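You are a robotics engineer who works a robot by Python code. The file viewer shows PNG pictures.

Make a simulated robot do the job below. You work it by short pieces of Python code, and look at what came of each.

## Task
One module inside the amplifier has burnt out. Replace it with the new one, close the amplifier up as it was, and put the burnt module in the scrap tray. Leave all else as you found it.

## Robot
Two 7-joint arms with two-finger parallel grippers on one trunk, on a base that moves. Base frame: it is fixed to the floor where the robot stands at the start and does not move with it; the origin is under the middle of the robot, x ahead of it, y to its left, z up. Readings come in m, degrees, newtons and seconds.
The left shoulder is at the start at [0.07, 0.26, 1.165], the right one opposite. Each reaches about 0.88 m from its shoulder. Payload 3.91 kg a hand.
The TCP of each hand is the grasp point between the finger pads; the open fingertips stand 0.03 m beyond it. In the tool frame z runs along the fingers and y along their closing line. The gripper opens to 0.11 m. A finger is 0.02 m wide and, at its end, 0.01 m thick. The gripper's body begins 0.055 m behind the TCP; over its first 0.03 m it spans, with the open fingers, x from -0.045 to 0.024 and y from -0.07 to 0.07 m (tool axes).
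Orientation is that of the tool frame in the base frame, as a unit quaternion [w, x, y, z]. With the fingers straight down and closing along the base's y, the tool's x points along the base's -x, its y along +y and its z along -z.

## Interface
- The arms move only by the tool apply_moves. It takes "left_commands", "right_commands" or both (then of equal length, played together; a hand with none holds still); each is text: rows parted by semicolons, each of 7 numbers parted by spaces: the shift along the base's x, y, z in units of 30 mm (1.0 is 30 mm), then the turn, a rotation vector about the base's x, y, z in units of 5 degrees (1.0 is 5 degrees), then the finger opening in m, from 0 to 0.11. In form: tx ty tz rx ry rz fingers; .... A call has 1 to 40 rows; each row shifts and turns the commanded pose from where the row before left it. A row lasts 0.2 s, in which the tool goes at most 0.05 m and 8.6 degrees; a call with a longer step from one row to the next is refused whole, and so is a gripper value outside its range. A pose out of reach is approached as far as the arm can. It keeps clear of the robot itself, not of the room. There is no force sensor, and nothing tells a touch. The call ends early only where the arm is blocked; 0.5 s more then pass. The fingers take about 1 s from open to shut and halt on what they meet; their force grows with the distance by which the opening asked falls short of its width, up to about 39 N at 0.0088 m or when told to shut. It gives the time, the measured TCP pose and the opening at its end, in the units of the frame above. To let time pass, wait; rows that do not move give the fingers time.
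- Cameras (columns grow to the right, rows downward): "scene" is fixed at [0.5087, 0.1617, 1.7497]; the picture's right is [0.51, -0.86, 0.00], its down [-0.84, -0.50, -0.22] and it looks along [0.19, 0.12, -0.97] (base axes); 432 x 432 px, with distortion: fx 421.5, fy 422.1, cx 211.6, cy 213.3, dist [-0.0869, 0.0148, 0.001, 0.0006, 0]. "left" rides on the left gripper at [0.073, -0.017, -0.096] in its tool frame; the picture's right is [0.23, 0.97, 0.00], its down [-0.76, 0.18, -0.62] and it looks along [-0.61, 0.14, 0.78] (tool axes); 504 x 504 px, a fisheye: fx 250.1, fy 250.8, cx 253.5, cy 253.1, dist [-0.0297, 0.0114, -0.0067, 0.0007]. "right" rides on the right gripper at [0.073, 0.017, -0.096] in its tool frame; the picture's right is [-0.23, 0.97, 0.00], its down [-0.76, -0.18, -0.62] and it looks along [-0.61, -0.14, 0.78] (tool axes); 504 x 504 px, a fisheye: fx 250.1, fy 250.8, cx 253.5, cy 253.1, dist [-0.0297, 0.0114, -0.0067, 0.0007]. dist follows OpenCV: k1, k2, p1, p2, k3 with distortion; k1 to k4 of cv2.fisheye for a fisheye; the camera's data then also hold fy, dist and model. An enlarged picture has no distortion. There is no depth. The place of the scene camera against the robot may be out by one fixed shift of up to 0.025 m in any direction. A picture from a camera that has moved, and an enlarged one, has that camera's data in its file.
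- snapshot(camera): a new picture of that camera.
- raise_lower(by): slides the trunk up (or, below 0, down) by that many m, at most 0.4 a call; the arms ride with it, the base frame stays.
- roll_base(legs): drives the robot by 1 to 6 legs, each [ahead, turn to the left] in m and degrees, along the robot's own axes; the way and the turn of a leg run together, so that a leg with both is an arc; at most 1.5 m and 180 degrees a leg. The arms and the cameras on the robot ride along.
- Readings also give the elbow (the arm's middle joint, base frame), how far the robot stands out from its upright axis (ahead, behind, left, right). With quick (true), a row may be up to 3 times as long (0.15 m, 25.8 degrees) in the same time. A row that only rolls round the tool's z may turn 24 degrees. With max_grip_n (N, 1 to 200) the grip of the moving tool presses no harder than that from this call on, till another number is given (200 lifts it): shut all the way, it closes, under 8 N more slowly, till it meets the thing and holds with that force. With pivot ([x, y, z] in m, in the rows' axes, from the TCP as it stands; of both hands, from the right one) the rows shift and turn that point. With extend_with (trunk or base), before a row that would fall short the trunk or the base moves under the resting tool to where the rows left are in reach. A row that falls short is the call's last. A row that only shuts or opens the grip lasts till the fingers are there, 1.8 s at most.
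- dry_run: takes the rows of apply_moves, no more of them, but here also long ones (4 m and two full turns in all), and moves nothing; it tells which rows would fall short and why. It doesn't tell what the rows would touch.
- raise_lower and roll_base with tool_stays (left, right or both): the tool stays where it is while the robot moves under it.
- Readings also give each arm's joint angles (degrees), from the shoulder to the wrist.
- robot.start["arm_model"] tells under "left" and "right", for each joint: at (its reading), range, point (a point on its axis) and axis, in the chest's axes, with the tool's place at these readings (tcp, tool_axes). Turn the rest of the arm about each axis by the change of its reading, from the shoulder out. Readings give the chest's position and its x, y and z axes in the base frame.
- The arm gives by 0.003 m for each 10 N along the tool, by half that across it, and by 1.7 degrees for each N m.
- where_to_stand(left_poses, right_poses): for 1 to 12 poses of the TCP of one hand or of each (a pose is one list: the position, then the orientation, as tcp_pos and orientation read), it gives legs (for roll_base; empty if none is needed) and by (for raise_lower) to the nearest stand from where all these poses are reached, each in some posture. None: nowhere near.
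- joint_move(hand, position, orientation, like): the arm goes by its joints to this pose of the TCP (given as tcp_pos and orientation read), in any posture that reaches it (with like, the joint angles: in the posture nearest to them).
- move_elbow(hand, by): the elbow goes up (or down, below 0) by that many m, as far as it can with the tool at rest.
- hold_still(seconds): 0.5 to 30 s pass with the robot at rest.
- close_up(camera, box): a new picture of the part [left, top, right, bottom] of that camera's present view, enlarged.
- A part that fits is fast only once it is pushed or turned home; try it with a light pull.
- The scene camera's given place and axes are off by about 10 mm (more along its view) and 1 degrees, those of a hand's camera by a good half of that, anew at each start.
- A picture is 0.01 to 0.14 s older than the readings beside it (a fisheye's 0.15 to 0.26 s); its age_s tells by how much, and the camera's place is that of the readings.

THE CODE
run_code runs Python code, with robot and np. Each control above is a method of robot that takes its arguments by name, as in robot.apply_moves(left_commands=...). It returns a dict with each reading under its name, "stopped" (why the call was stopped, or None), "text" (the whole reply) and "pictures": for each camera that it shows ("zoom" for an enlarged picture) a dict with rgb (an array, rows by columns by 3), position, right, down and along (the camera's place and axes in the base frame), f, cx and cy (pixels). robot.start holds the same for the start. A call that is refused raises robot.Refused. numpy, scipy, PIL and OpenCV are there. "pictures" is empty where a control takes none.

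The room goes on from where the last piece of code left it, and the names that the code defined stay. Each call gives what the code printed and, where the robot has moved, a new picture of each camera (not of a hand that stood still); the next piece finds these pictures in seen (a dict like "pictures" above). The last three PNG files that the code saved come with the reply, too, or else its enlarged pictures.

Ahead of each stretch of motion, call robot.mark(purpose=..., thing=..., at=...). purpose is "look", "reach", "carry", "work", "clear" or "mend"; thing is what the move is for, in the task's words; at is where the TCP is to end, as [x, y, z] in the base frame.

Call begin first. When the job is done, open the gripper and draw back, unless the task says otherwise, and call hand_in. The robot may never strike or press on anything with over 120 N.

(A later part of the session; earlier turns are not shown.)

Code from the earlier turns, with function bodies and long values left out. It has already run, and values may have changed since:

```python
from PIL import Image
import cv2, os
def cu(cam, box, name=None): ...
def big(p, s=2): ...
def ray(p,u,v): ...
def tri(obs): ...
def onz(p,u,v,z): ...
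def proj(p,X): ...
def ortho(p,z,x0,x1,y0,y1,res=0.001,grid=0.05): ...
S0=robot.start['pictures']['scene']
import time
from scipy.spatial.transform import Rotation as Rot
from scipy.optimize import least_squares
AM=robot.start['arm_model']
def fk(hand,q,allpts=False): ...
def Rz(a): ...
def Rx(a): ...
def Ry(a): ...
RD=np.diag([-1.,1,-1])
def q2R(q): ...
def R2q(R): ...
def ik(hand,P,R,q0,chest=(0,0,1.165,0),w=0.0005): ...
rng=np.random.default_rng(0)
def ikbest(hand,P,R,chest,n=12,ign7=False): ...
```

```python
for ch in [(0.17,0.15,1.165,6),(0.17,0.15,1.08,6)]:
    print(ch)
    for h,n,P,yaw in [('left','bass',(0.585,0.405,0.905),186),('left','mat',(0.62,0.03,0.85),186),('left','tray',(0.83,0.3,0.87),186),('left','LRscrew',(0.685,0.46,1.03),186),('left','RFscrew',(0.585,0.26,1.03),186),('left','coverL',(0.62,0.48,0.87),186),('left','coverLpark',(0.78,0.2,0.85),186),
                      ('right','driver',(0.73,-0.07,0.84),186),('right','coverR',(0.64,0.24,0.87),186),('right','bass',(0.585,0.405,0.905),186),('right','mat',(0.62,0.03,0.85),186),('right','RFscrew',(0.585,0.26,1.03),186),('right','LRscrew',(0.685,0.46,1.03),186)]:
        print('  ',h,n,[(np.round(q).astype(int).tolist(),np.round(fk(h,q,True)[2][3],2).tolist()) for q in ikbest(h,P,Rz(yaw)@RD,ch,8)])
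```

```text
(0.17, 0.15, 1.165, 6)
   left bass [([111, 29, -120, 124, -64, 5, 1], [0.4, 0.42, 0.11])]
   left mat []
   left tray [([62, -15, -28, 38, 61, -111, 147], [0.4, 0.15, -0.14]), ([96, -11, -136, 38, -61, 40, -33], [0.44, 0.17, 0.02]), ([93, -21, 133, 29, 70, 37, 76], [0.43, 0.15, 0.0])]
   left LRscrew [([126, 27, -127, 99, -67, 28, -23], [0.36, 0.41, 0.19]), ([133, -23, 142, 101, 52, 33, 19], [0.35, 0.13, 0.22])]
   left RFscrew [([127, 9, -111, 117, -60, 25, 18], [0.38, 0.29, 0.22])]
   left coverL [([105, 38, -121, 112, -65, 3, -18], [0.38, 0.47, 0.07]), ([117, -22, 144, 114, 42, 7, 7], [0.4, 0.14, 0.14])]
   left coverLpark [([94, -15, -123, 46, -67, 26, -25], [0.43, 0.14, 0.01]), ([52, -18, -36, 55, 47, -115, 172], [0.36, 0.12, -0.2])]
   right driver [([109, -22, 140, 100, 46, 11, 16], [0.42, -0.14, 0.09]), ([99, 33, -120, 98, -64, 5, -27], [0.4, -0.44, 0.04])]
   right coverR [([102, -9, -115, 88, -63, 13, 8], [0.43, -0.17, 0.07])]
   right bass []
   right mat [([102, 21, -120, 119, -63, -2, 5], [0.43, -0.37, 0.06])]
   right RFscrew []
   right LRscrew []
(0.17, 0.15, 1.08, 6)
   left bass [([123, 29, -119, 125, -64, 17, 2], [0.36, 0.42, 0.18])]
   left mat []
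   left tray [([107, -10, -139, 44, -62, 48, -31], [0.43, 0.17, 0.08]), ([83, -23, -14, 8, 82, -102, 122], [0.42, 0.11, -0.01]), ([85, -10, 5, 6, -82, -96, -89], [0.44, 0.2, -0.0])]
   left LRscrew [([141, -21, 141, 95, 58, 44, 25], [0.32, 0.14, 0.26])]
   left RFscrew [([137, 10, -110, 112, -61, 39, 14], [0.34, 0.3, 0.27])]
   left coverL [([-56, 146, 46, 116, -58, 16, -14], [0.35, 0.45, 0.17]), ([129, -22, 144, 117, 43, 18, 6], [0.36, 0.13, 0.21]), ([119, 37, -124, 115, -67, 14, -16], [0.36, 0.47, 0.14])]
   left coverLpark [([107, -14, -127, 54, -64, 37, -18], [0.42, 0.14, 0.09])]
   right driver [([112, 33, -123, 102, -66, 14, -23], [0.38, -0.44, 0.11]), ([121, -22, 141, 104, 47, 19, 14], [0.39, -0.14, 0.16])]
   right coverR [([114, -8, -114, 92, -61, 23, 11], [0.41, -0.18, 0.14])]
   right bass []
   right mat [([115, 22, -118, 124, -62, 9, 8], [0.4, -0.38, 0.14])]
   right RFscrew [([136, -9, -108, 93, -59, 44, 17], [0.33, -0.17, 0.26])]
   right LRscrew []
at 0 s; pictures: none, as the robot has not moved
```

```python
def ikm(hand,Pl,Rl,q0=None,ign7=True):
    # max-margin IK in chest frame; returns q, min margin(deg), err
    rg=np.array(AM[hand]['range']);mid=rg.mean(1);half=(rg[:,1]-rg[:,0])/2
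    if q0 is None: q0=np.array([105,15,-120,95,-60,15,0.])
    def f(q):
        p,r=fk(hand,q);m=np.minimum(q-rg[:,0],rg[:,1]-q)
        z=np.exp(-m/10.)
        if ign7: z[6]=0
        return np.r_[(p-Pl)*300,Rot.from_matrix(r@Rl.T).as_rotvec()*60,z*0.3,(q-q0)*1e-4]
    s=least_squares(f,np.clip(q0,rg[:,0]+.1,rg[:,1]-.1),bounds=(rg[:,0],rg[:,1]),x_scale=50,max_nfev=80)
    m=np.minimum(s.x-rg[:,0],rg[:,1]-s.x)
    return s.x,(m[:6].min() if ign7 else m.min()),np.linalg.norm(s.fun[:6])/300
ys=np.arange(0.5,-0.26,-0.05)
for z in (-0.31,-0.24,-0.14):
    print('z',z);print('     ',' '.join('%5.2f'%y for y in ys))
    for x in np.arange(0.7,0.29,-0.05):
        row=[]
        for y in ys:
            q,m,e=ikm('left',np.array([x,y,z]),Rz(180)@RD)
            row.append('%5.0f'%m if e<3e-4 else '    .')
        print('%.2f '%x,' '.join(row))
```

```text
z -0.31
       0.50  0.45  0.40  0.35  0.30  0.25  0.20  0.15  0.10  0.05  0.00 -0.05 -0.10 -0.15 -0.20 -0.25
0.70      .     .     .     5    11    12     9     2     .     .     .     .     .     .     .     .
0.65     14    17    19    19    20    21    21    21    20    12     2     .     .     .     .     .
0.60     18    19    20    21    21    22    23    23    23    20    12     3     .     .     .     .
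0.55     18    19    20    21    22    22    23    24    24    24    17     9     0     .     .     .
0.50     17    18    19    20    21    23    24    24    25    25    19    12     5     .     .     .
0.45     16    17    18    20    21    22    23    25    26    26    19    13     6     .     .     .
0.40     13    15    17    17    15    14    15    18    22    25    18    12     6     .     .     .
0.35     10    13    10     7     4     4     5     8    12    18    16    11     5     .     .     .
0.30      4     7     1     .     .     .     .     0     4    10    13     7     2     .     .     .
z -0.24
       0.50  0.45  0.40  0.35  0.30  0.25  0.20  0.15  0.10  0.05  0.00 -0.05 -0.10 -0.15 -0.20 -0.25
0.70      .     .     .     4    10    11    10     4     .     .     .     .     .     .     .     .
0.65     10    14    15    17    18    18    19    19    19    13     4     .     .     .     .     .
0.60     14    15    17    18    19    20    21    22    22    20    13     4     .     .     .     .
0.55     14    15    17    18    20    21    22    23    24    24    17    10     1     .     .     .
0.50     13    14    16    18    20    21    23    24    25    26    19    13     5     .     .     .
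0.45     10    13    15    17    19    21    22    25    27    27    20    14     7     .     .     .
0.40      7    10    13    13    11    10    11    14    18    24    20    13     7     0     .     .
0.35      2     7     6     2     0     0     1     4     9    15    18    12     6     .     .     .
0.30      .     2     .     .     .     .     .     .     0     6    14     9     3     .     .     .
z -0.14
       0.50  0.45  0.40  0.35  0.30  0.25  0.20  0.15  0.10  0.05  0.00 -0.05 -0.10 -0.15 -0.20 -0.25
0.70      .     .     .     .     .     .     .     .     .     .     .     .     .     .     .     .
0.65      .     6     9    11    13    14    15    15    15    11     2     .     .     .     .     .
0.60      7    10    12    14    16    17    19    20    20    19    12     2     .     .     .     .
0.55      8    10    12    15    17    19    21    22    23    24    17     9     0     .     .     .
0.50      7     9    12    15    17    20    22    24    26    27    20    13     5     .     .     .
0.45      4     7    11    14    18    21    22    25    28    28    21    15     8     .     .     .
0.40      1     5     9    13    11    10    11    14    18    23    22    16     9     1     .     .
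0.35      .     1     6     2     0     0     1     4     9    14    22    15     8     1     .     .
0.30      .     .     .     .     .     .     .     .     1     7    14    13     7     .     .     .
at 0 s; pictures: none, as the robot has not moved
```

```python
import pickle
CAL={c:np.zeros(6) for c in ('scene','left','right')}   # camera-frame corrections: rotvec(rad), shift(m)
class View: pass
VIEWS=[]
def camR(p):
    R=np.stack([p['right'],p['down'],p['along']],1);u,s,vt=np.linalg.svd(R);return u@vt
def newview(cam,name=''):
    r=robot.snapshot(camera=cam);p=r['pictures'][cam]
    v=View();v.cam=cam;v.name=name;v.full=p;v.R0=camR(p);v.t0=np.array(p['position']);v.tiles=[];v.d=np.zeros(6);v.t=r.get('t');v.r={k:r[k] for k in r if k not in('pictures','text')}
    v.id=len(VIEWS);VIEWS.append(v);return v
def pose(v,cal=None,d=None):
    c=CAL[v.cam] if cal is None else cal; d=v.d if d is None else d
    return Rot.from_rotvec(d[:3]).as_matrix()@v.R0@Rot.from_rotvec(c[:3]).as_matrix(), v.t0+v.R0@c[3:]+d[3:]
def cor(v,p):
    R,t=pose(v);q=dict(p);q.update(position=t,right=R[:,0],down=R[:,1],along=R[:,2]);return q
def tile(v,box):
    box=[int(round(b)) for b in box]
    p=robot.close_up(camera=v.cam,box=box)['pictures']['zoom'];p['box']=box;v.tiles.append(p);return p
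def tile_at(v,X,size=None,half=None):
    N=v.full['rgb'].shape[0];q=cor(v,v.full);u,w=proj(q,X)[0]
    if size is None: size=max(N/6,2*half/np.linalg.norm(np.array(X)-q['position'])*q['f'])
    size=min(int(round(size)),N);l=int(np.clip(round(u-size/2),0,N-size));t=int(np.clip(round(w-size/2),0,N-size))
    return tile(v,[l,t,l+size,t+size])
def cover_tiles(v,box,size):
    st=size*0.85
    nx=max(1,int(np.ceil((box[2]-box[0]-size)/st))+1);ny=max(1,int(np.ceil((box[3]-box[1]-size)/st))+1)
    for l in np.linspace(box[0],max(box[0],box[2]-size),nx):
        for t in np.linspace(box[1],max(box[1],box[3]-size),ny):
            l=round(l);t=round(t);tile(v,[l,t,l+size,t+size])
def sample(v,X):
    # X (h,w,3) -> rgb from the sharpest tile
    sh=X.shape[:2];P=X.reshape(-1,3);out=None
    q=cor(v,v.full);uv=proj(q,P).reshape(*sh,2).astype(np.float32)
    out=cv2.remap(q['rgb'],uv[...,0],uv[...,1],cv2.INTER_CUBIC);best=np.zeros(sh)
    for p in v.tiles:
        b=p['box']
        if uv[...,0].max()<b[0]-25 or uv[...,0].min()>b[2]+25 or uv[...,1].max()<b[1]-25 or uv[...,1].min()>b[3]+25: continue
        w=proj(cor(v,p),P).reshape(*sh,2).astype(np.float32);H,W=p['rgb'].shape[:2]
        m=np.minimum(np.minimum(w[...,0],W-1-w[...,0]),np.minimum(w[...,1],H-1-w[...,1]))
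        sc=np.where(m>1,p['f']*10+m/10,0);k=sc>best
        if k.any():
            im=cv2.remap(p['rgb'],w[...,0],w[...,1],cv2.INTER_LINEAR);out[k]=im[k];best[k]=sc[k]
    return out
TH=6.0
def T2B(u,v,z=0): return Rz(TH)@np.array([u,v,z],float)
def B2T(X): return np.array(X)@Rz(TH)
def orthoT(v,z,u0,u1,v0,v1,res=0.0005,grid=0.02):
    us=np.arange(u1,u0,-res);vs=np.arange(v1,v0,-res);UU,VV=np.meshgrid(us,vs,indexing='ij')
    im=sample(v,np.stack([UU,VV,np.full(UU.shape,z)],-1)@Rz(TH).T)
    if grid:
        for gx in np.arange(np.ceil(u0/grid)*grid,u1,grid):
            r=int(round((u1-gx)/res));cv2.line(im,(0,r),(8,r),(255,255,0),1);cv2.putText(im,'%.0f'%(gx*1000),(10,r+4),0,0.35,(255,255,0),1)
            for gy in np.arange(np.ceil(v0/grid)*grid,v1,grid):
                cv2.circle(im,(int(round((v1-gy)/res)),r),1,(255,0,255),-1)
        for gy in np.arange(np.ceil(v0/grid)*grid,v1,grid):
            c=int(round((v1-gy)/res));cv2.line(im,(c,0),(c,8),(255,255,0),1);cv2.putText(im,'%.0f'%(gy*1000),(c-10,20),0,0.35,(255,255,0),1)
    return im
def save(im,n): Image.fromarray(np.ascontiguousarray(im)).save(n)
t0=time.time()
vS0=newview('scene','start');cover_tiles(vS0,[100,110,390,330],72)
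vL0=newview('left','start');cover_tiles(vL0,[0,190,330,340],84)
vR0=newview('right','start');cover_tiles(vR0,[200,160,504,310],84)
print(time.time()-t0,vS0.r,len(vS0.tiles),len(vL0.tiles),len(vR0.tiles))
print(vL0.t0,vR0.t0)
save(orthoT(vS0,0.812,0.56,1.0,-0.22,0.5,0.0006,0.05),'a.png')
save(orthoT(vR0,0.812,0.56,1.0,-0.22,0.5,0.0006,0.05),'b.png')
save(orthoT(vL0,0.812,0.56,1.0,-0.22,0.5,0.0006,0.05),'c.png')
```

```text
14.778794050216675 {'stopped': None, 'taken': ''} 20 10 10
[0.3518 0.4502 1.173 ] [0.3845 0.0382 1.1592]
at 0 s; pictures: a.png, b.png, c.png
```

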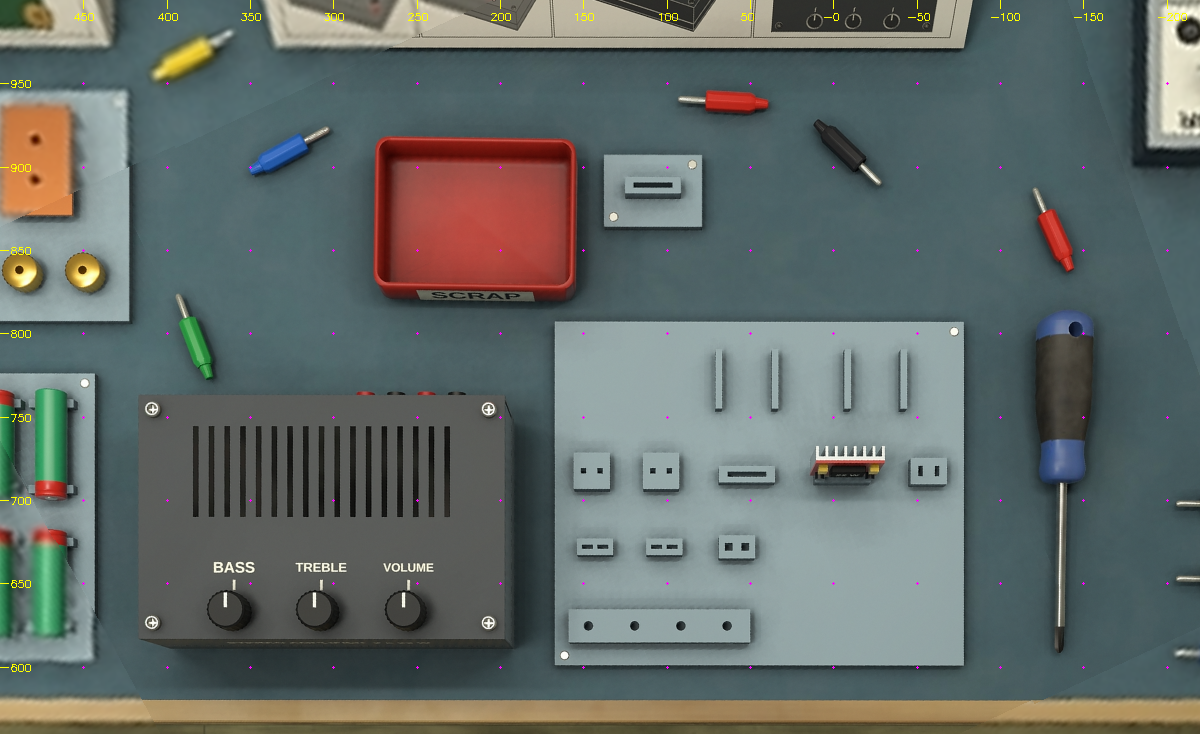

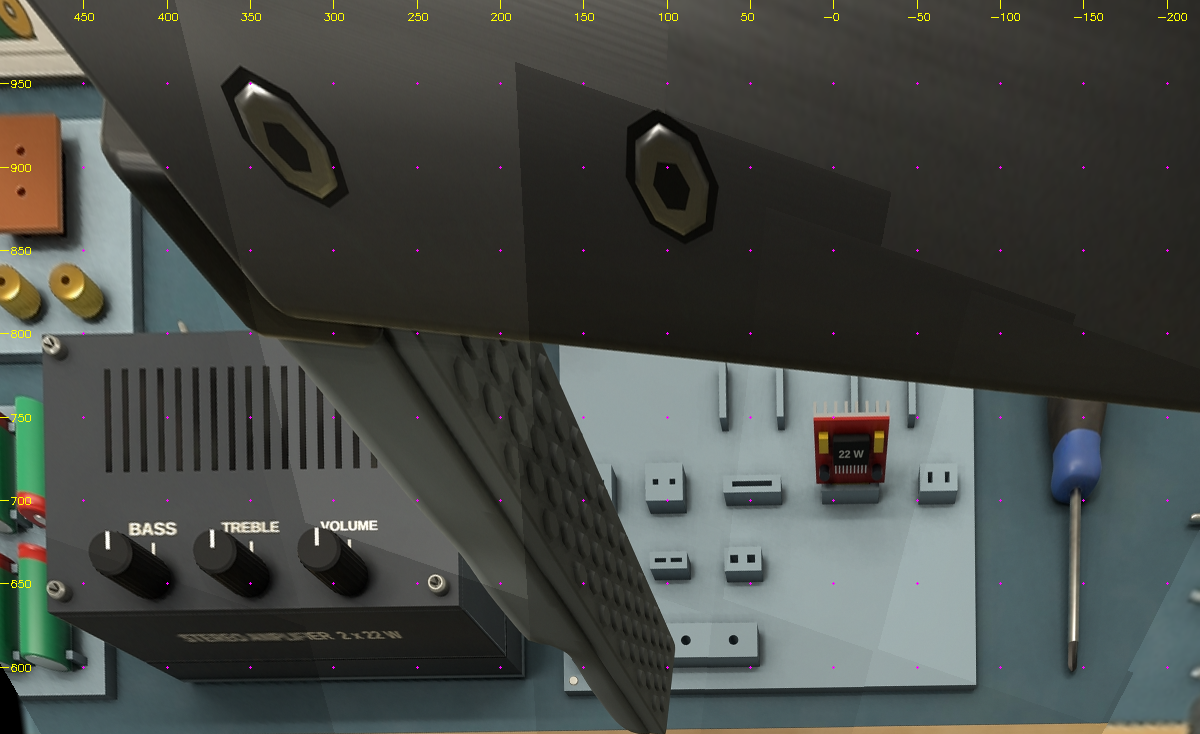

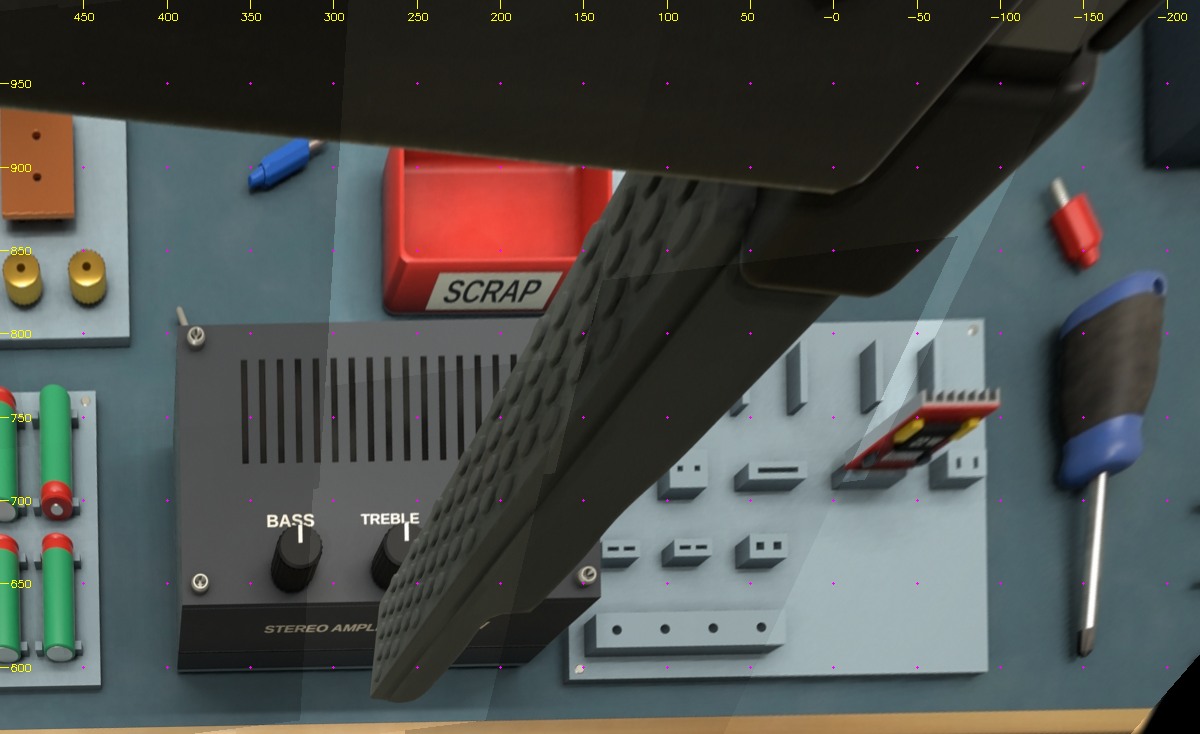

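```python
from scipy.sparse import lil_matrix
OBS={}  # (view id, name) -> (camera-frame ray, sigma rad)
PTS={}
def addX(v,name,X,sig=None):
    R,t=pose(v);d=R.T@(np.array(X)-t);d/=np.linalg.norm(d)
    OBS[(v.id,name)]=(d,sig or (0.0002 if v.cam=='scene' else 0.0006))
    if name not in PTS: PTS[name]=np.array(X,float)
def addpx(v,p,name,u,w,sig=None):
    o,d=ray(cor(v,p),u,w);addX(v,name,o+d*0.2,sig)
VS_T=0.0007;VS_R=np.radians(0.1)
EXTRA=[]
def BA(verbose=True,views=None):
    obs={k:o for k,o in OBS.items() if views is None or k[0] in views}
    cnt={}
    for (i,n) in obs: cnt[n]=cnt.get(n,0)+1
    names=[n for n in cnt if cnt[n]>=2];obs={k:o for k,o in obs.items() if k[1] in names}
    vids=sorted({i for i,n in obs if VIEWS[i].cam!='scene'});cams=['scene','left','right']
    x0=np.r_[np.concatenate([CAL[c] for c in cams]),np.concatenate([VIEWS[i].d for i in vids]),np.concatenate([PTS[n] for n in names])]
    ov=18;op=18+6*len(vids);keys=list(obs);allv=sorted({i for i,n in obs})
    D=np.array([obs[k][0] for k in keys]);SG=np.array([obs[k][1] for k in keys])
    e1=np.cross(D,[0.3,1,0.1]);e1/=np.linalg.norm(e1,axis=1)[:,None];e2=np.cross(D,e1)
    vi=np.array([allv.index(k[0]) for k in keys]);pi=np.array([names.index(k[1]) for k in keys])
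    def res(x):
        Rs=[];ts=[]
        for i in allv:
            v=VIEWS[i];c=cams.index(v.cam);d=x[ov+6*vids.index(i):][:6] if i in vids else np.zeros(6)
            R,t=pose(v,x[6*c:6*c+6],d);Rs.append(R);ts.append(t)
        Rs=np.array(Rs);ts=np.array(ts);P=x[op:].reshape(-1,3)
        c=np.einsum('nji,nj->ni',Rs[vi],P[pi]-ts[vi]);c/=np.linalg.norm(c,axis=1)[:,None]
        return np.stack([(c*e1).sum(1),(c*e2).sum(1)],1)/SG[:,None]
    pri=np.r_[[np.radians(.7)]*3,.01,.01,.015,([np.radians(.4)]*3+[.004]*3)*2,([VS_R]*3+[VS_T]*3)*len(vids)]
    def f(x):
        r=res(x).ravel();r=np.sign(r)*np.sqrt(8*(np.sqrt(1+r*r/4)-1))
        P=dict(zip(names,x[op:].reshape(-1,3)));ex=[np.atleast_1d(g(P)) for g in EXTRA]
        return np.concatenate([r,x[:op]/pri]+ex)
    s=least_squares(f,x0,x_scale=0.001,method='trf',max_nfev=30)
    x=s.x
    for k,c in enumerate(cams): CAL[c]=x[6*k:6*k+6].copy()
    for k,i in enumerate(vids): VIEWS[i].d=x[ov+6*k:ov+6*k+6].copy()
    for k,n in enumerate(names): PTS[n]=x[op+3*k:op+3*k+3].copy()
    r=res(x);sd=np.sqrt(np.diag(np.linalg.pinv(s.jac.T@s.jac)))
    if verbose:
        print('rms',np.sqrt((r**2).mean()),'n',len(r),'bad',[(keys[i],np.round(r[i],1).tolist()) for i in np.where(np.abs(r).max(1)>3.5)[0]])
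        for k,c in enumerate(cams): print(c,np.degrees(CAL[c][:3]).round(2),(CAL[c][3:]*1000).round(1),'sd',np.degrees(sd[6*k:6*k+3]).round(2),(sd[6*k+3:6*k+6]*1000).round(1))
        for i in vids[-8:]: print(' view',i,VIEWS[i].cam,VIEWS[i].name,np.degrees(VIEWS[i].d[:3]).round(2),(VIEWS[i].d[3:]*1000).round(1))
def showpts(names=None):
    for n in (names or PTS): print(n,(B2T(PTS[n])*1000).round(1))
pk={vS0:dict(pin1=(564.5,655),pin2=(954,331),h1=(588,625.5),h2=(634.5,625.5),h3=(681,625.5),h4=(727,625.5),LF=(152,622.5),LR=(152.5,409),RF=(488.5,622.5),RR=(488.5,409),cFR=(964,665),tip0=(1059,652),nut=(82,270)),
vR0:dict(pin1=(573,680),h3=(685.5,639.5),h4=(733.5,639.5),LF=(56,589),LR=(52,346),RF=(436,582),cFR=(976,685),tip0=(1072,671),nut=(65,280)),
vL0:dict(pin1=(579.5,669),pin2=(972.5,329.5),h1=(617,630),h2=(665,629),h3=(713,628),h4=(761,627),LF=(200,581),LR=(196,335),RF=(588,574),cFR=(988,672),tip0=(1082,656),nut=(86.5,266))}
for v in pk:
    for n,(a,b) in pk[v].items(): addX(v,n,T2B(1.0-b*0.0006,0.5-a*0.0006,0.812),0.0005 if v is vS0 else 0.0015)
BA();showpts()
```

```text
rms 0.18720164465010972 n 33 bad []
scene [-0.31 -0.14 -0.71] [-0.9  8.4 -8.3] sd [0.4  0.4  0.29] [6.5 6.3 7.5]
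left [ 0.05 -0.19  0.24] [ 0.3 -1.9  1.5] sd [0.32 0.3  0.27] [3.7 3.1 3. ]
right [0.07 0.13 0.09] [ 0.9  2.6 -0.5] sd [0.33 0.29 0.26] [3.6 3.1 3.1]
 view 1 left start [-0.    0.   -0.02] [-0.   0.  -0.1]
 view 2 right start [0.01 0.   0.  ] [0.1 0.  0.1]
pin1 [592.4 156.5 816.8]
pin2 [789.8 -74.9 817.1]
h1 [609.2 142.1 826.4]
h2 [609.7 114.5 826.3]
h3 [610.1  86.9 826.4]
h4 [610.5  59.4 826. ]
LF [602.6 384.9 876.9]
LR [722.3 386.  877.1]
RF [604.9 196.  877.5]
RR [754.6 206.9 812. ]
cFR [589.5 -83.7 816.5]
tip0 [ 598.3 -141.   815.4]
nut [815.3 443.8 829.3]
at 0 s; pictures: none, as the robot has not moved
```

```python
def toch(P,R,ch):
    C=Rz(ch[3]);return C.T@(np.array(P)-np.array(ch[:3])),C.T@R
def RT(yaw=0,pitch=0,roll=0):
    # fingers down, camera on far side in table frame; pitch>0 swings fingers to point away from robot; roll about tool x
    return Rz(TH+yaw)@Ry(-pitch)@Rx(roll)@Rz(180)@RD
print(RT())
b=T2B(0.18,0.15)
for cz in (1.22,1.3):
  ch=(b[0],b[1],cz,-4.5);print(ch)
  for h,n,P,R in [('left','bass',T2B(.61,.34,.905),RT()),('left','bassup',T2B(.61,.34,.98),RT()),('left','vol',T2B(.61,.24,.905),RT()),('left','park',T2B(.775,.22,.845),RT()),('left','LF',T2B(.602,.385,1.06),RT()),('left','LR',T2B(.722,.385,1.06),RT()),('left','RF',T2B(.602,.196,1.06),RT()),('left','rack4',T2B(.61,.06,1.0),RT()),
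     ('right','drv',T2B(.72,-.141,.845),RT())]+[('right','ho%d'%y,T2B(.64,.10,1.0),RT(y,90)) for y in (0,30,45,60,75,90)]+[('left','ho',T2B(.64,.10,1.06),RT())]:
    q,m,e=ikm(h,*toch(P,R,ch));print('  ',h,n,np.round(q),round(m),round(e,4),np.round(fk(h,q,True)[2][3],2))
```

```text
[[ 0.9945  0.1045  0.    ]
 [ 0.1045 -0.9945  0.    ]
 [ 0.      0.     -1.    ]]
(np.float64(0.16333467167614116), np.float64(0.16799340769341858), 1.22, -4.5)
   left bass [ 104.   38. -125.  132.  -63.   -8.    9.] 12 0.0 [0.38 0.47 0.06]
   left bassup [ 118.   38. -126.  136.  -62.    3.   13.] 8 0.0 [0.36 0.47 0.13]
   left vol [ 104.   20. -123.  126.  -60.   -5.   21.] 18 0.0 [0.43 0.37 0.07]
   left park [  93.   16. -122.   81.  -60.    7.  -13.] 24 0.0 [0.44 0.34 0.  ]
   left LF [ 136.   46. -129.  140.  -65.   17.    8.] 4 0.0 [0.28 0.51 0.19]
   left LR [ 128.   41. -130.  112.  -68.   22.  -14.] 16 0.0 [0.32 0.49 0.17]
   left RF [ 128.   16. -118.  127.  -56.   20.   29.] 17 0.0 [0.37 0.34 0.22]
   left rack4 [ 115.   -4. -114.  105.  -58.   18.   29.] 19 0.0 [0.41 0.21 0.15]
   right drv [  93.   16. -122.   78.  -60.    9.  -37.] 24 0.0 [ 0.44 -0.34  0.  ]
   right ho0 [  92.   -8. -135.  122.   -0. -115.  -45.] 0 0.0157 [ 0.44 -0.18 -0.01]
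   right ho30 [  94.   -8. -135.  125.  -67. -112.   17.] 3 0.0 [ 0.44 -0.18  0.  ]
   right ho45 [ 100.  -17. -147.  123.  -81. -115.   46.] 0 0.0137 [ 0.43 -0.13  0.04]
   right ho60 [  64.   33. -106.  118.   24.  -10. -123.] 26 0.0 [ 0.37 -0.44 -0.15]
   right ho75 [  67.   33. -102.  110.   13.   10. -117.] 34 0.0 [ 0.37 -0.44 -0.14]
   right ho90 [  67.   31.  -96.  100.    0.   30. -116.] 44 0.0 [ 0.38 -0.43 -0.14]
   left ho [ 124.    3. -117.  107.  -56.   26.   24.] 26 0.0 [0.39 0.25 0.2 ]
(np.float64(0.16333467167614116), np.float64(0.16799340769341858), 1.3, -4.5)
   left bass [  90.   38. -123.  124.  -61.  -18.    2.] 20 0.0 [ 0.39  0.47 -0.02]
   left bassup [ 103.   38. -125.  132.  -63.   -9.    9.] 12 0.0 [0.38 0.47 0.06]
   left vol [  91.   20. -123.  118.  -60.  -14.   14.] 24 0.0 [ 0.43  0.37 -0.01]
   left park [  82.   14. -119.   71.  -58.    3.  -20.] 26 0.0 [ 0.44  0.33 -0.07]
   left LF [ 120.   46. -128.  139.  -64.    2.    7.] 5 0.0 [0.32 0.51 0.13]
   left LR [ 116.   42. -127.  112.  -65.   11.  -14.] 19 0.0 [0.34 0.5  0.11]
   left RF [ 116.   14. -120.  126.  -57.    7.   29.] 18 0.0 [0.41 0.33 0.15]
   left rack4 [ 104.   -5. -116.  102.  -60.    8.   26.] 18 0.0 [0.44 0.2  0.08]
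   right drv [  82.   14. -119.   67.  -58.    4.  -44.] 26 0.0 [ 0.44 -0.33 -0.07]
   right ho0 [  84.  -14. -145.  111.   -0. -115.  -36.] 0 0.0117 [ 0.43 -0.15 -0.06]
   right ho30 [  86.  -15. -147.  113.  -66. -115.   26.] 0 0.0019 [ 0.43 -0.15 -0.05]
   right ho45 [  87.  -16. -147.  114.  -84. -115.   42.] 0 0.0321 [ 0.43 -0.14 -0.04]
   right ho60 [  56.   30. -108.  107.   28.   -1. -128.] 37 0.0 [ 0.35 -0.43 -0.2 ]
   right ho75 [  57.   31. -100.  100.   12.   18. -124.] 44 0.0 [ 0.35 -0.43 -0.19]
   right ho90 [  60.   28.  -97.   90.    1.   37. -124.] 50 0.0 [ 0.37 -0.41 -0.18]
   left ho [ 113.    2. -119.  106.  -57.   15.   23.] 25 0.0 [0.42 0.24 0.14]
at 0 s; pictures: none, as the robot has not moved
```

```python
def simlegs(legs,x=0,y=0,h=0):
    for d,a in legs:
        ar=np.radians(a);c=d*(np.sinc(ar/2/np.pi));x+=c*np.cos(np.radians(h)+ar/2);y+=c*np.sin(np.radians(h)+ar/2);h+=a
    return x,y,h
b=T2B(0.155,0.15)
s=least_squares(lambda p:np.array(simlegs([[.03,p[0]],[p[1],0],[.03,-4.5-p[0]]])[:2])-b[:2],[50,.17])
legs=[[.03,float(s.x[0])],[float(s.x[1]),0],[.03,float(-4.5-s.x[0])]];print(legs)
robot.mark(purpose='reach',thing='amplifier knobs',at=T2B(.612,.34,.99).tolist())
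r=robot.raise_lower(by=0.10)
r=robot.roll_base(legs=legs);print(r['text'])
LAST=r
```

```text
[[0.03, 57.683332087420084], [0.16415982543988725, 0], [0.03, -62.183332087420084]]
t: 8.7
left_tcp_pos: [0.6026, 0.5976, 1.1763]
left_orientation: [0.0, 0.042, 0.999, -0.002]
left_grip_width: 0.11
left_joint angles: [-22.5, 130.5, 22.0, 112.4, -68.5, 31.4, 134.4]
left_elbow: [0.3781, 0.687, 1.4888]
right_tcp_pos: [0.595, 0.1478, 1.161]
right_orientation: [0.001, 0.041, 0.999, 0.0]
right_grip_width: 0.11
right_joint angles: [119.9, -2.1, -98.6, 94.7, -77.6, 29.0, -172.3]
right_elbow: [0.5176, -0.0821, 1.4467]
trunk travel left (down, up): [-0.774, 0.166]
robot x, y, heading: [0.1348, 0.1666, -4.7]
stands out: [0.503, 0.284, 0.625, 0.323]
chest position: [0.1382, 0.1658, 1.2637]
chest axes: [[0.9964, -0.0843, 0.0], [0.0843, 0.9964, -0.0008], [0.0001, 0.0008, 1.0]]
at 9 s; pictures: scene, right, left
```

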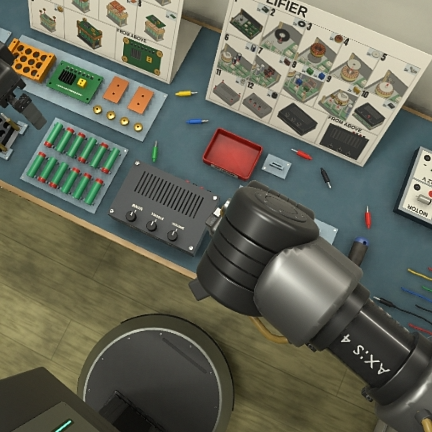

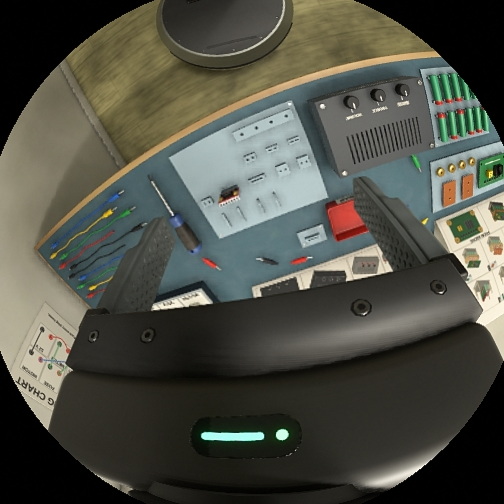

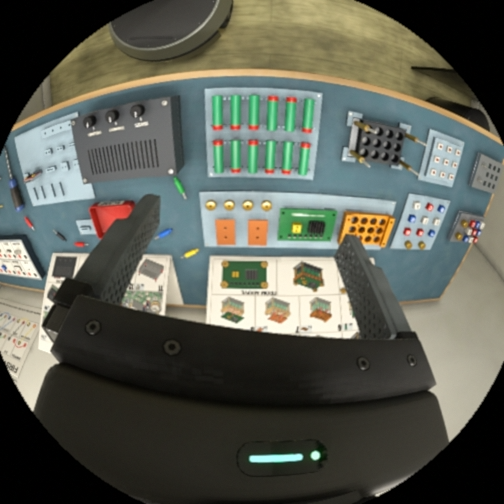

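```python
LM={}  # name -> (ref view, half size)
def refX(name):
    v,h=LM[name];R,t=pose(v);d=R@OBS[(v.id,name)][0];z=PTS[name][2];return t+d*(z-t[2])/d[2]
def patch(v,X,half,res):
    n=int(round(half/res));g=np.arange(n,-n-1,-1)*res;UU,VV=np.meshgrid(g,g,indexing='ij')
    return sample(v,np.array(X)+np.stack([UU,VV,0*UU],-1)@Rz(TH).T)
def gray(im,s=1.0):
    g=cv2.cvtColor(im,cv2.COLOR_RGB2GRAY).astype(np.float32);return cv2.GaussianBlur(g,(0,0),s)-cv2.GaussianBlur(g,(0,0),12)
def subpix(m):
    _,sc,_,(c,r)=cv2.minMaxLoc(m)
    if not(0<r<m.shape[0]-1 and 0<c<m.shape[1]-1): return r,c,0
    dr=.5*(m[r-1,c]-m[r+1,c])/(m[r-1,c]-2*m[r,c]+m[r+1,c]);dc=.5*(m[r,c-1]-m[r,c+1])/(m[r,c-1]-2*m[r,c]+m[r,c+1])
    return r+dr,c+dc,sc
def match(v,name,search=0.004,res=0.00015,thr=0.7,add=True):
    rv,h=LM[name];T=gray(patch(rv,refX(name),h+0.001,res),1.5);k=int(round(0.001/res));T=T[k:-k,k:-k]
    X=PTS[name];I=gray(patch(v,X,h+search,res),2.0)
    m=cv2.matchTemplate(I,T,cv2.TM_CCOEFF_NORMED);r,c,sc=subpix(m)
    off=np.array([(m.shape[0]-1)/2-r,(m.shape[1]-1)/2-c,0])*res
    if add:
        if sc>thr:
            R,t=pose(v);dist=np.linalg.norm(X-t);addX(v,name,X+Rz(TH)@off,np.hypot(0.00012/dist,0.0001 if v.cam=='scene' else 0.0002))
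        else: OBS.pop((v.id,name),None)
    return sc,off
def addLM(v,name,X,half):
    LM[name]=(v,half);PTS.setdefault(name,np.array(X));addX(v,name,X,0.00012 if v.cam=='scene' else 0.0005)
vL1=newview('left','stand');cover_tiles(vL1,[0,70,330,270],84)
vR1=newview('right','stand');cover_tiles(vR1,[130,60,480,290],84)
save(orthoT(vS0,0.873,0.57,0.77,0.16,0.42,0.00025,0.01),'a.png')
save(orthoT(vS0,0.826,0.57,0.92,-0.18,0.18,0.0004,0.02),'b.png')
save(orthoT(vR1,0.873,0.57,0.77,0.16,0.42,0.00025,0.01),'c.png')
```

```text
at 9 s; pictures: a.png, b.png, c.png
```

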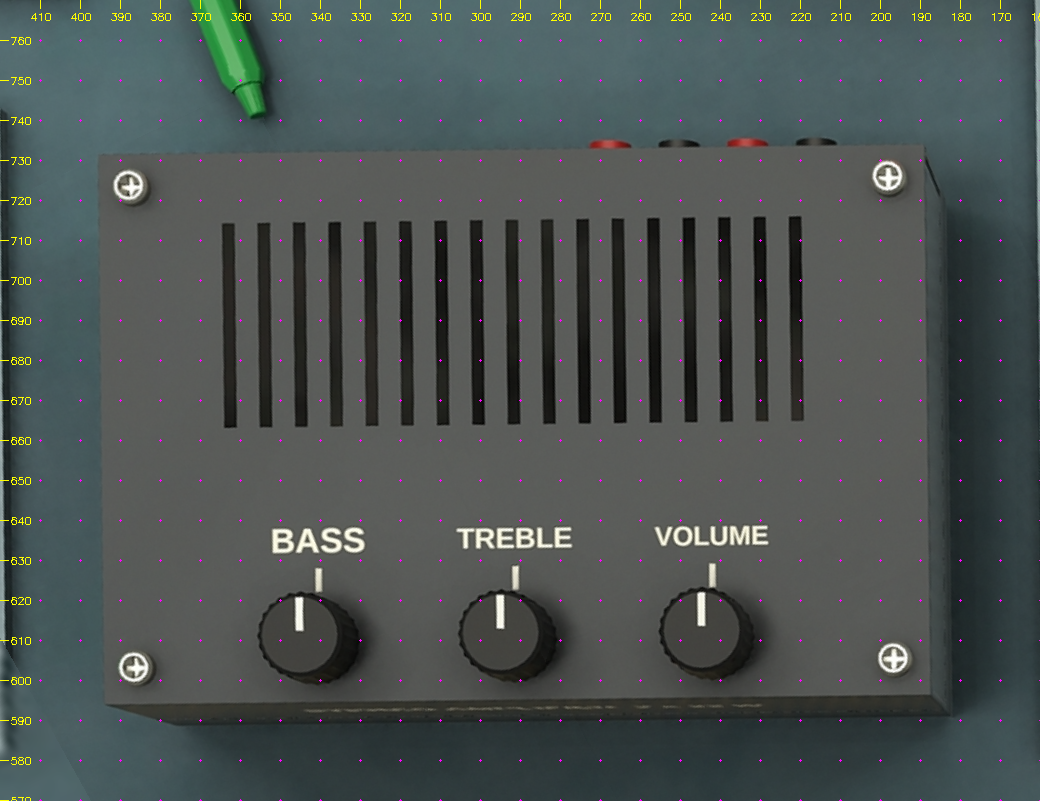

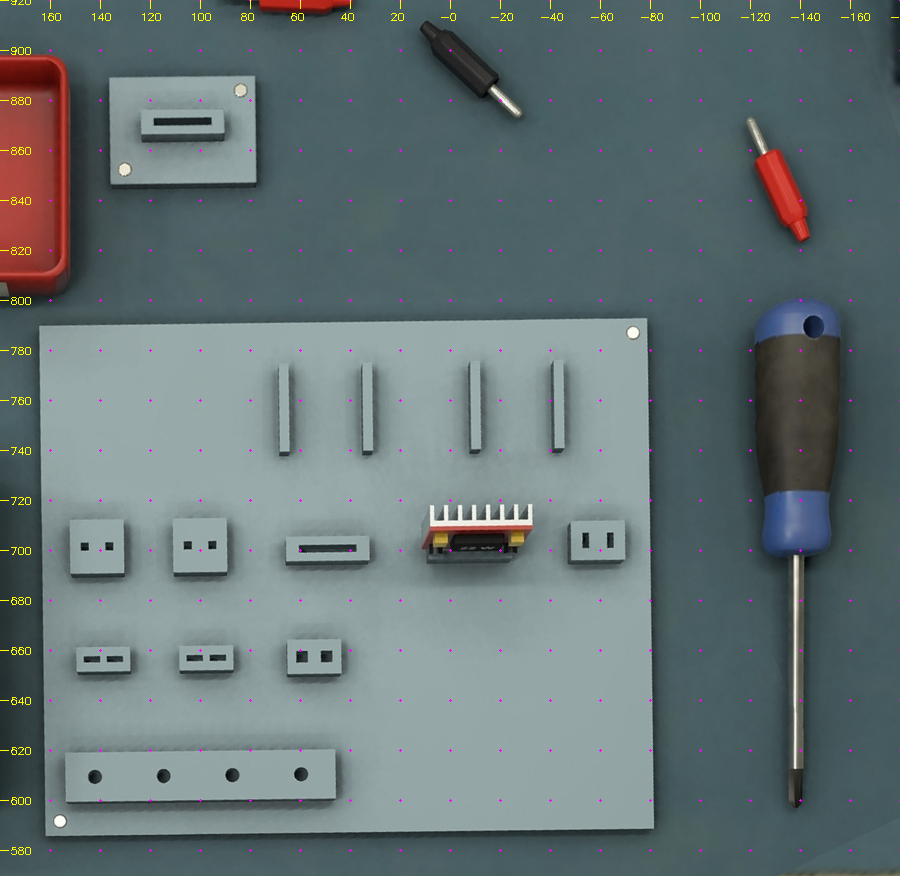

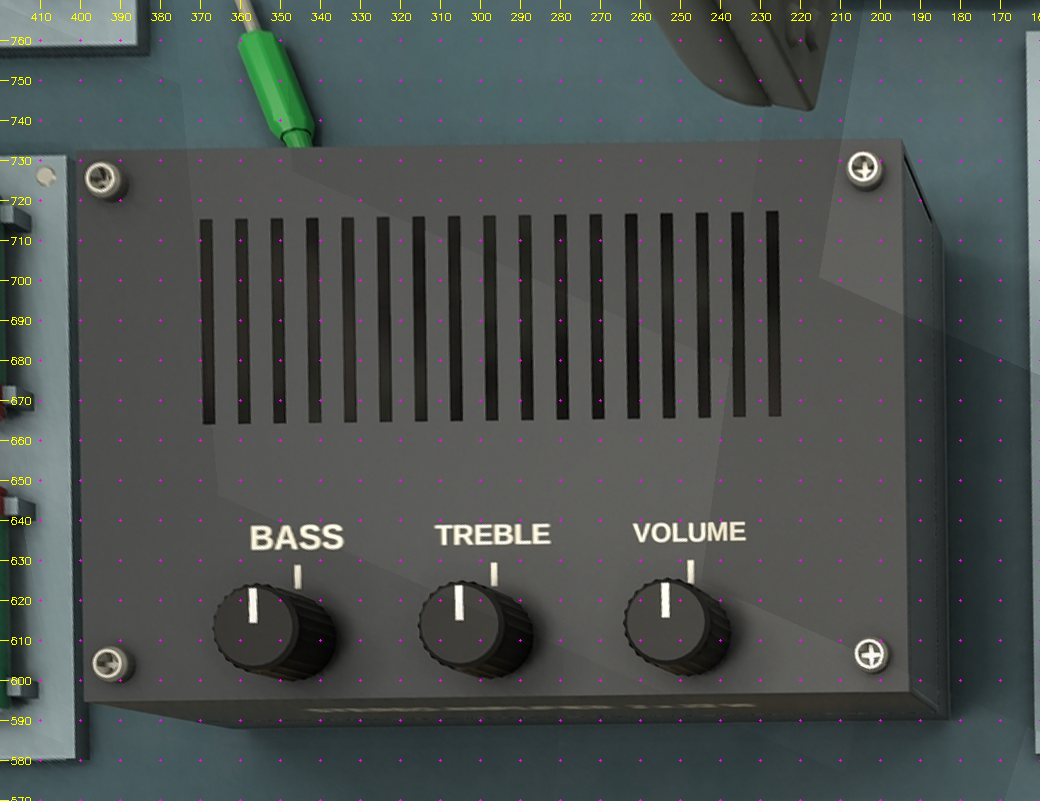

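```python
for k in list(OBS):
    if k[1] in('pin1','pin2','h1','h2','h3','h4'): del OBS[k]
for n,(u,v,z,h) in dict(tB=(635,340.5,873,7),tT=(636.5,291.5,873,7),tV=(637,242,873,7),v1=(663,362.5,873,7),v2=(714,363,873,7),v3=(716,221.3,873,7),v4=(665,221,873,7),
   h1=(609.4,142,826,5),h2=(610,114.6,826,5),h3=(610.2,87,826,5),h4=(610.6,59.6,826,5),c1=(701.6,141.4,826,8),c2=(702,100,826,8),f1=(656.6,138.8,826,4),f2=(657.2,97.6,826,4),rl=(657.6,54.4,826,6),tm=(704.4,-59,826,6)).items():
    addLM(vS0,n,T2B(u/1e3,v/1e3,z/1e3),h/1e3)
for n,(a,b) in dict(pin1=(60,821),pin2=(633,332.5),pin3=(125,169.5),pin4=(240.5,90)).items():
    addLM(vS0,n,T2B(.92-b*.0004,.18-a*.0004,.826),.004);PTS[n][2]=.817;PTS[n]=refX(n)
for n,(a,b) in dict(LF=(135,667),LR=(128.5,185.5),RF=(892.5,657.5),RR=(888,175.5)).items():
    addX(vS0,n,T2B(.77-b*.00025,.42-a*.00025,.873),0.0002)
for n,(a,b) in dict(LF=(107,662),LR=(100.5,178.5),RF=(870,654),RR=(863,168)).items():
    addX(vR1,n,T2B(.77-b*.00025,.42-a*.00025,.873),0.0006)
def matchall(v,search=0.004,names=None,thr=0.7,quiet=False):
    out=[]
    for n in (names or LM):
        if LM[n][0] is v: continue
        sc,off=match(v,n,search,thr=thr);out.append('%s %.2f (%.1f,%.1f)'%(n,sc,off[0]*1e3,off[1]*1e3))
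    if not quiet: print(v.id,v.cam,'; '.join(out))
for v in (vL0,vR0,vL1,vR1): matchall(v,0.008)
```

```text
1 left tB 0.76 (0.5,-0.8); tT 0.92 (0.5,-0.9); tV 0.00 (-8.1,-3.3); v1 0.98 (0.5,-0.6); v2 0.98 (0.6,-0.6); v3 0.87 (1.0,7.9); v4 0.52 (6.0,-1.3); h1 0.97 (0.0,-0.0); h2 0.96 (0.4,0.0); h3 0.96 (0.1,0.0); h4 0.96 (0.4,-0.3); c1 0.19 (-4.9,-0.6); c2 0.82 (-0.3,0.2); f1 0.93 (-0.4,0.4); f2 0.94 (-0.3,0.3); rl 0.91 (-0.3,0.3); tm 0.91 (0.0,-0.1); pin1 0.83 (0.0,0.1); pin2 0.60 (-0.8,1.8); pin3 0.00 (-8.1,1.2); pin4 0.38 (-7.0,4.7)
2 right tB 0.92 (0.4,0.8); tT 0.85 (0.5,0.8); tV 0.94 (0.6,0.8); v1 0.98 (0.5,0.9); v2 0.98 (1.0,1.2); v3 0.29 (7.3,-4.1); v4 0.36 (-0.1,0.7); h1 0.33 (-2.7,-0.9); h2 0.34 (7.6,7.5); h3 0.98 (0.1,-0.2); h4 0.98 (0.1,-0.1); c1 0.30 (4.3,-7.8); c2 0.98 (0.2,-0.4); f1 0.39 (2.7,4.9); f2 0.97 (-0.2,-0.4); rl 0.95 (-0.1,-0.3); tm 0.98 (0.4,-0.4); pin1 0.96 (0.1,-0.3); pin2 0.51 (-1.4,-3.4); pin3 0.41 (-3.4,-5.6); pin4 0.42 (-0.7,-6.2)
3 left tB 0.95 (3.1,2.1); tT 0.93 (3.2,1.9); tV 0.91 (3.2,1.6); v1 0.98 (3.2,2.3); v2 0.98 (3.2,2.3); v3 0.97 (3.6,1.8); v4 0.97 (3.4,1.7); h1 0.93 (3.8,2.6); h2 0.95 (3.9,2.5); h3 0.95 (3.8,2.4); h4 0.94 (3.8,2.0); c1 0.79 (3.8,3.1); c2 0.95 (3.8,3.0); f1 0.95 (3.7,3.2); f2 0.95 (3.7,3.0); rl 0.89 (3.8,2.6); tm 0.53 (3.4,2.1); pin1 0.51 (-0.7,7.2); pin2 0.62 (3.6,4.5); pin3 0.00 (-8.1,8.1); pin4 0.00 (8.1,-1.5)
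4 right tB 0.98 (0.8,5.3); tT 0.98 (0.9,5.4); tV 0.97 (0.9,5.5); v1 0.99 (0.8,5.4); v2 0.99 (1.0,5.5); v3 0.98 (1.4,5.7); v4 0.99 (1.1,5.6); h1 0.99 (1.3,5.2); h2 0.99 (1.5,5.3); h3 0.99 (1.2,5.3); h4 0.99 (1.3,5.3); c1 0.99 (1.3,5.2); c2 0.98 (1.3,5.1); f1 0.97 (1.2,5.2); f2 0.97 (1.1,5.1); rl 0.95 (1.2,5.1); tm 0.98 (1.3,5.1); pin1 0.97 (1.3,5.2); pin2 0.58 (1.9,5.0); pin3 0.79 (2.0,5.3); pin4 0.59 (2.3,5.2)
at 9 s; pictures: none, as the robot has not moved
```

```python
EP={0:np.zeros(3),1:np.zeros(3)};EPOCH=1;PIV=np.array([.65,.3,0])
for v in VIEWS: v.ep=0 if v.id<3 else 1
_nv=newview
def newview(cam,name=''):
    v=_nv(cam,name);v.ep=EPOCH;return v
def pose(v,cal=None,d=None,e=None):
    c=CAL[v.cam] if cal is None else cal; d=v.d if d is None else d
    R=Rot.from_rotvec(d[:3]).as_matrix()@v.R0@Rot.from_rotvec(c[:3]).as_matrix();t=v.t0+v.R0@c[3:]+d[3:]
    if v.cam!='scene' and v.ep!=1:
        e=EP[v.ep] if e is None else e;Q=Rot.from_rotvec([0,0,e[2]]).as_matrix();R=Q@R;t=Q@(t-PIV)+PIV+[e[0],e[1],0]
    return R,t
def BA(verbose=True,views=None,nshow=6):
    obs={k:o for k,o in OBS.items() if views is None or k[0] in views}
    cnt={}
    for (i,n) in obs: cnt[n]=cnt.get(n,0)+1
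    names=[n for n in cnt if cnt[n]>=2];obs={k:o for k,o in obs.items() if k[1] in names}
    vids=sorted({i for i,n in obs if VIEWS[i].cam!='scene'});cams=['scene','left','right'];eps=[e for e in EP if e!=1]
    x0=np.r_[np.concatenate([CAL[c] for c in cams]),np.concatenate([EP[e] for e in eps]),np.concatenate([VIEWS[i].d for i in vids]),np.concatenate([PTS[n] for n in names])]
    ov=18+3*len(eps);op=ov+6*len(vids);keys=list(obs);allv=sorted({i for i,n in obs})
    D=np.array([obs[k][0] for k in keys]);SG=np.array([obs[k][1] for k in keys])
    e1=np.cross(D,[0.3,1,0.1]);e1/=np.linalg.norm(e1,axis=1)[:,None];e2=np.cross(D,e1)
    vi=np.array([allv.index(k[0]) for k in keys]);pi=np.array([names.index(k[1]) for k in keys]);cache={}
    def res(x):
        Rs=[];ts=[]
        for i in allv:
            v=VIEWS[i];c=cams.index(v.cam);d=x[ov+6*vids.index(i):][:6] if i in vids else np.zeros(6)
            e=x[18+3*eps.index(v.ep):][:3] if v.ep in eps else np.zeros(3)
            key=(i,x[6*c:6*c+6].tobytes(),d.tobytes(),e.tobytes())
            if key not in cache: cache[key]=pose(v,x[6*c:6*c+6],d,e)
            R,t=cache[key];Rs.append(R);ts.append(t)
        Rs=np.array(Rs);ts=np.array(ts);P=x[op:].reshape(-1,3)
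        c=np.einsum('nji,nj->ni',Rs[vi],P[pi]-ts[vi]);c/=np.linalg.norm(c,axis=1)[:,None]
        return np.stack([(c*e1).sum(1),(c*e2).sum(1)],1)/SG[:,None]
    pri=np.r_[[np.radians(.7)]*3,.015,.015,.018,([np.radians(.4)]*3+[.004]*3)*2,[.005,.005,np.radians(.4)]*len(eps),([VS_R]*3+[VS_T]*3)*len(vids)]
    def f(x):
        r=res(x).ravel();r=np.sign(r)*np.sqrt(8*(np.sqrt(1+r*r/4)-1))
        P=dict(zip(names,x[op:].reshape(-1,3)));ex=[np.atleast_1d(g(P)) for g in EXTRA]
        return np.concatenate([r,x[:op]/pri]+ex)
    s=least_squares(f,x0,x_scale=0.001,method='trf',max_nfev=15,ftol=1e-5)
    x=s.x
    for k,c in enumerate(cams): CAL[c]=x[6*k:6*k+6].copy()
    for k,e in enumerate(eps): EP[e]=x[18+3*k:21+3*k].copy()
    for k,i in enumerate(vids): VIEWS[i].d=x[ov+6*k:ov+6*k+6].copy()
    for k,n in enumerate(names): PTS[n]=x[op+3*k:op+3*k+3].copy()
    r=res(x);sd=np.sqrt(np.diag(np.linalg.pinv(s.jac.T@s.jac)))
    if verbose:
        print('rms %.2f'%np.sqrt((r**2).mean()),'n',len(r),'bad',[(keys[i],np.round(r[i],1).tolist()) for i in np.where(np.abs(r).max(1)>3.5)[0]])
        for k,c in enumerate(cams): print(c,np.degrees(CAL[c][:3]).round(2),(CAL[c][3:]*1000).round(1),'sd',np.degrees(sd[6*k:6*k+3]).round(2),(sd[6*k+3:6*k+6]*1000).round(1))
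        print('epochs',{e:(EP[e]*[1e3,1e3,57.3]).round(2).tolist() for e in eps})
        for i in vids[-nshow:]: print(' view',i,VIEWS[i].cam,VIEWS[i].name,np.degrees(VIEWS[i].d[:3]).round(2),(VIEWS[i].d[3:]*1000).round(1))
    return [keys[i] for i in np.where(np.abs(r).max(1)>3.5)[0]]
for k in [(1,'v3'),(1,'tB'),(1,'c2'),(3,'c1')]: OBS.pop(k,None)
# level planes
def level(group,s=0.0001):
    def g(P):
        z=np.array([P[n][2] for n in group if n in P]);return (z-z.mean())/s if len(z) else np.zeros(0)
    return g
EXTRA=[level(['tB','tT','tV','v1','v2','v3','v4']),level(['h1','h2','h3','h4']),level(['c1','c2','f1','f2','rl','tm'],0.0003),level(['LF','LR','RF','RR'],0.0002)]
BA()
for v in (vL0,vR0,vL1,vR1): matchall(v,0.003,thr=0.88,quiet=True)
BA();showpts()
```

```text
rms 0.28 n 100 bad []
scene [ 0.   -0.04 -0.71] [-6.4 10.3 -8. ] sd [0.17 0.16 0.25] [3.7 3.7 4.8]
left [ 0.04 -0.06  0.37] [ 0.9 -2.6  0.5] sd [0.13 0.18 0.21] [3.2 2.9 2.9]
right [0.3  0.2  0.14] [0.3 3.5 0.5] sd [0.14 0.18 0.21] [3.1 2.9 2.9]
epochs {0: [1.49, 4.72, -0.02]}
 view 1 left start [-0.03 -0.01  0.03] [ 0.3 -0.3 -0.2]
 view 2 right start [0.01 0.05 0.02] [-0.3  0.4  0.1]
 view 3 left stand [ 0.04  0.01 -0.05] [-0.4  0.4  0.1]
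 view 4 right stand [ 0.01 -0.04 -0.02] [ 0.4 -0.4 -0.1]
rms 0.28 n 96 bad []
scene [-0.01 -0.03 -0.71] [-6.5 10.1 -8.2] sd [0.18 0.18 0.25] [3.8 3.7 4.8]
left [ 0.03 -0.06  0.37] [ 0.9 -2.7  0.5] sd [0.13 0.18 0.21] [3.2 2.9 2.9]
right [0.31 0.2  0.13] [0.3 3.6 0.5] sd [0.14 0.18 0.21] [3.1 2.9 2.9]
epochs {0: [1.42, 4.69, -0.02]}
 view 1 left start [-0.03 -0.01  0.03] [ 0.3 -0.3 -0.2]
 view 2 right start [0.01 0.05 0.02] [-0.3  0.4  0.2]
 view 3 left stand [ 0.04  0.01 -0.05] [-0.4  0.4  0.1]
 view 4 right stand [ 0.01 -0.04 -0.02] [ 0.4 -0.4 -0.1]
pin1 [593.9 161.5 815.7]
pin2 [789.6 -74.9 817. ]
h1 [610.9 147.  824.9]
h2 [611.4 119.5 824.9]
h3 [611.6  91.9 824.9]
h4 [612.   64.4 824.9]
LF [604.1 390.1 876.6]
LR [724.1 391.8 876.6]
RF [606.3 201.3 876.6]
RR [726.4 202.6 876.6]
cFR [590.9 -79.  814.6]
tip0 [ 599.8 -136.5  813.3]
nut [817.6 449.6 828.2]
tB [636.1 345.3 873.3]
tT [637.6 296.3 873.3]
tV [638.1 246.8 873.3]
v1 [664.2 367.4 873.3]
v2 [715.2 367.9 873.3]
v3 [717.2 226.2 873.3]
v4 [666.1 225.9 873.3]
c1 [703.5 146.4 824.1]
c2 [703.8 104.8 824.1]
f1 [658.3 143.8 824. ]
f2 [658.9 102.4 824. ]
rl [659.2  59.1 824.1]
tm [706.1 -54.5 824.1]
pin3 [857.9 135.2 815.5]
pin4 [887.6  83.6 817. ]
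at 9 s; pictures: none, as the robot has not moved
```

```python
TH=6.7
showpts(['tB','tT','tV','LF','LR','RF','RR','v1','v2'])
def strip(views,z,u0,u1,v0,v1,res=0.0002,grid=0.01): return np.vstack([orthoT(v,z,u0,u1,v0,v1,res,grid) for v in views])
save(strip([vS0,vR1,vL1,vR0],0.894,0.595,0.64,0.18,0.40),'a.png')
```

```text
tB [640.3 337.5 873.3]
tT [641.2 288.5 873.3]
tV [641.1 239.  873.3]
LF [608.8 382.7 876.6]
LR [728.8 382.9 876.6]
RF [608.7 193.9 876.6]
RR [728.9 193.7 876.6]
v1 [668.6 359.2 873.3]
v2 [719.7 359.2 873.3]
at 9 s; pictures: a.png
```

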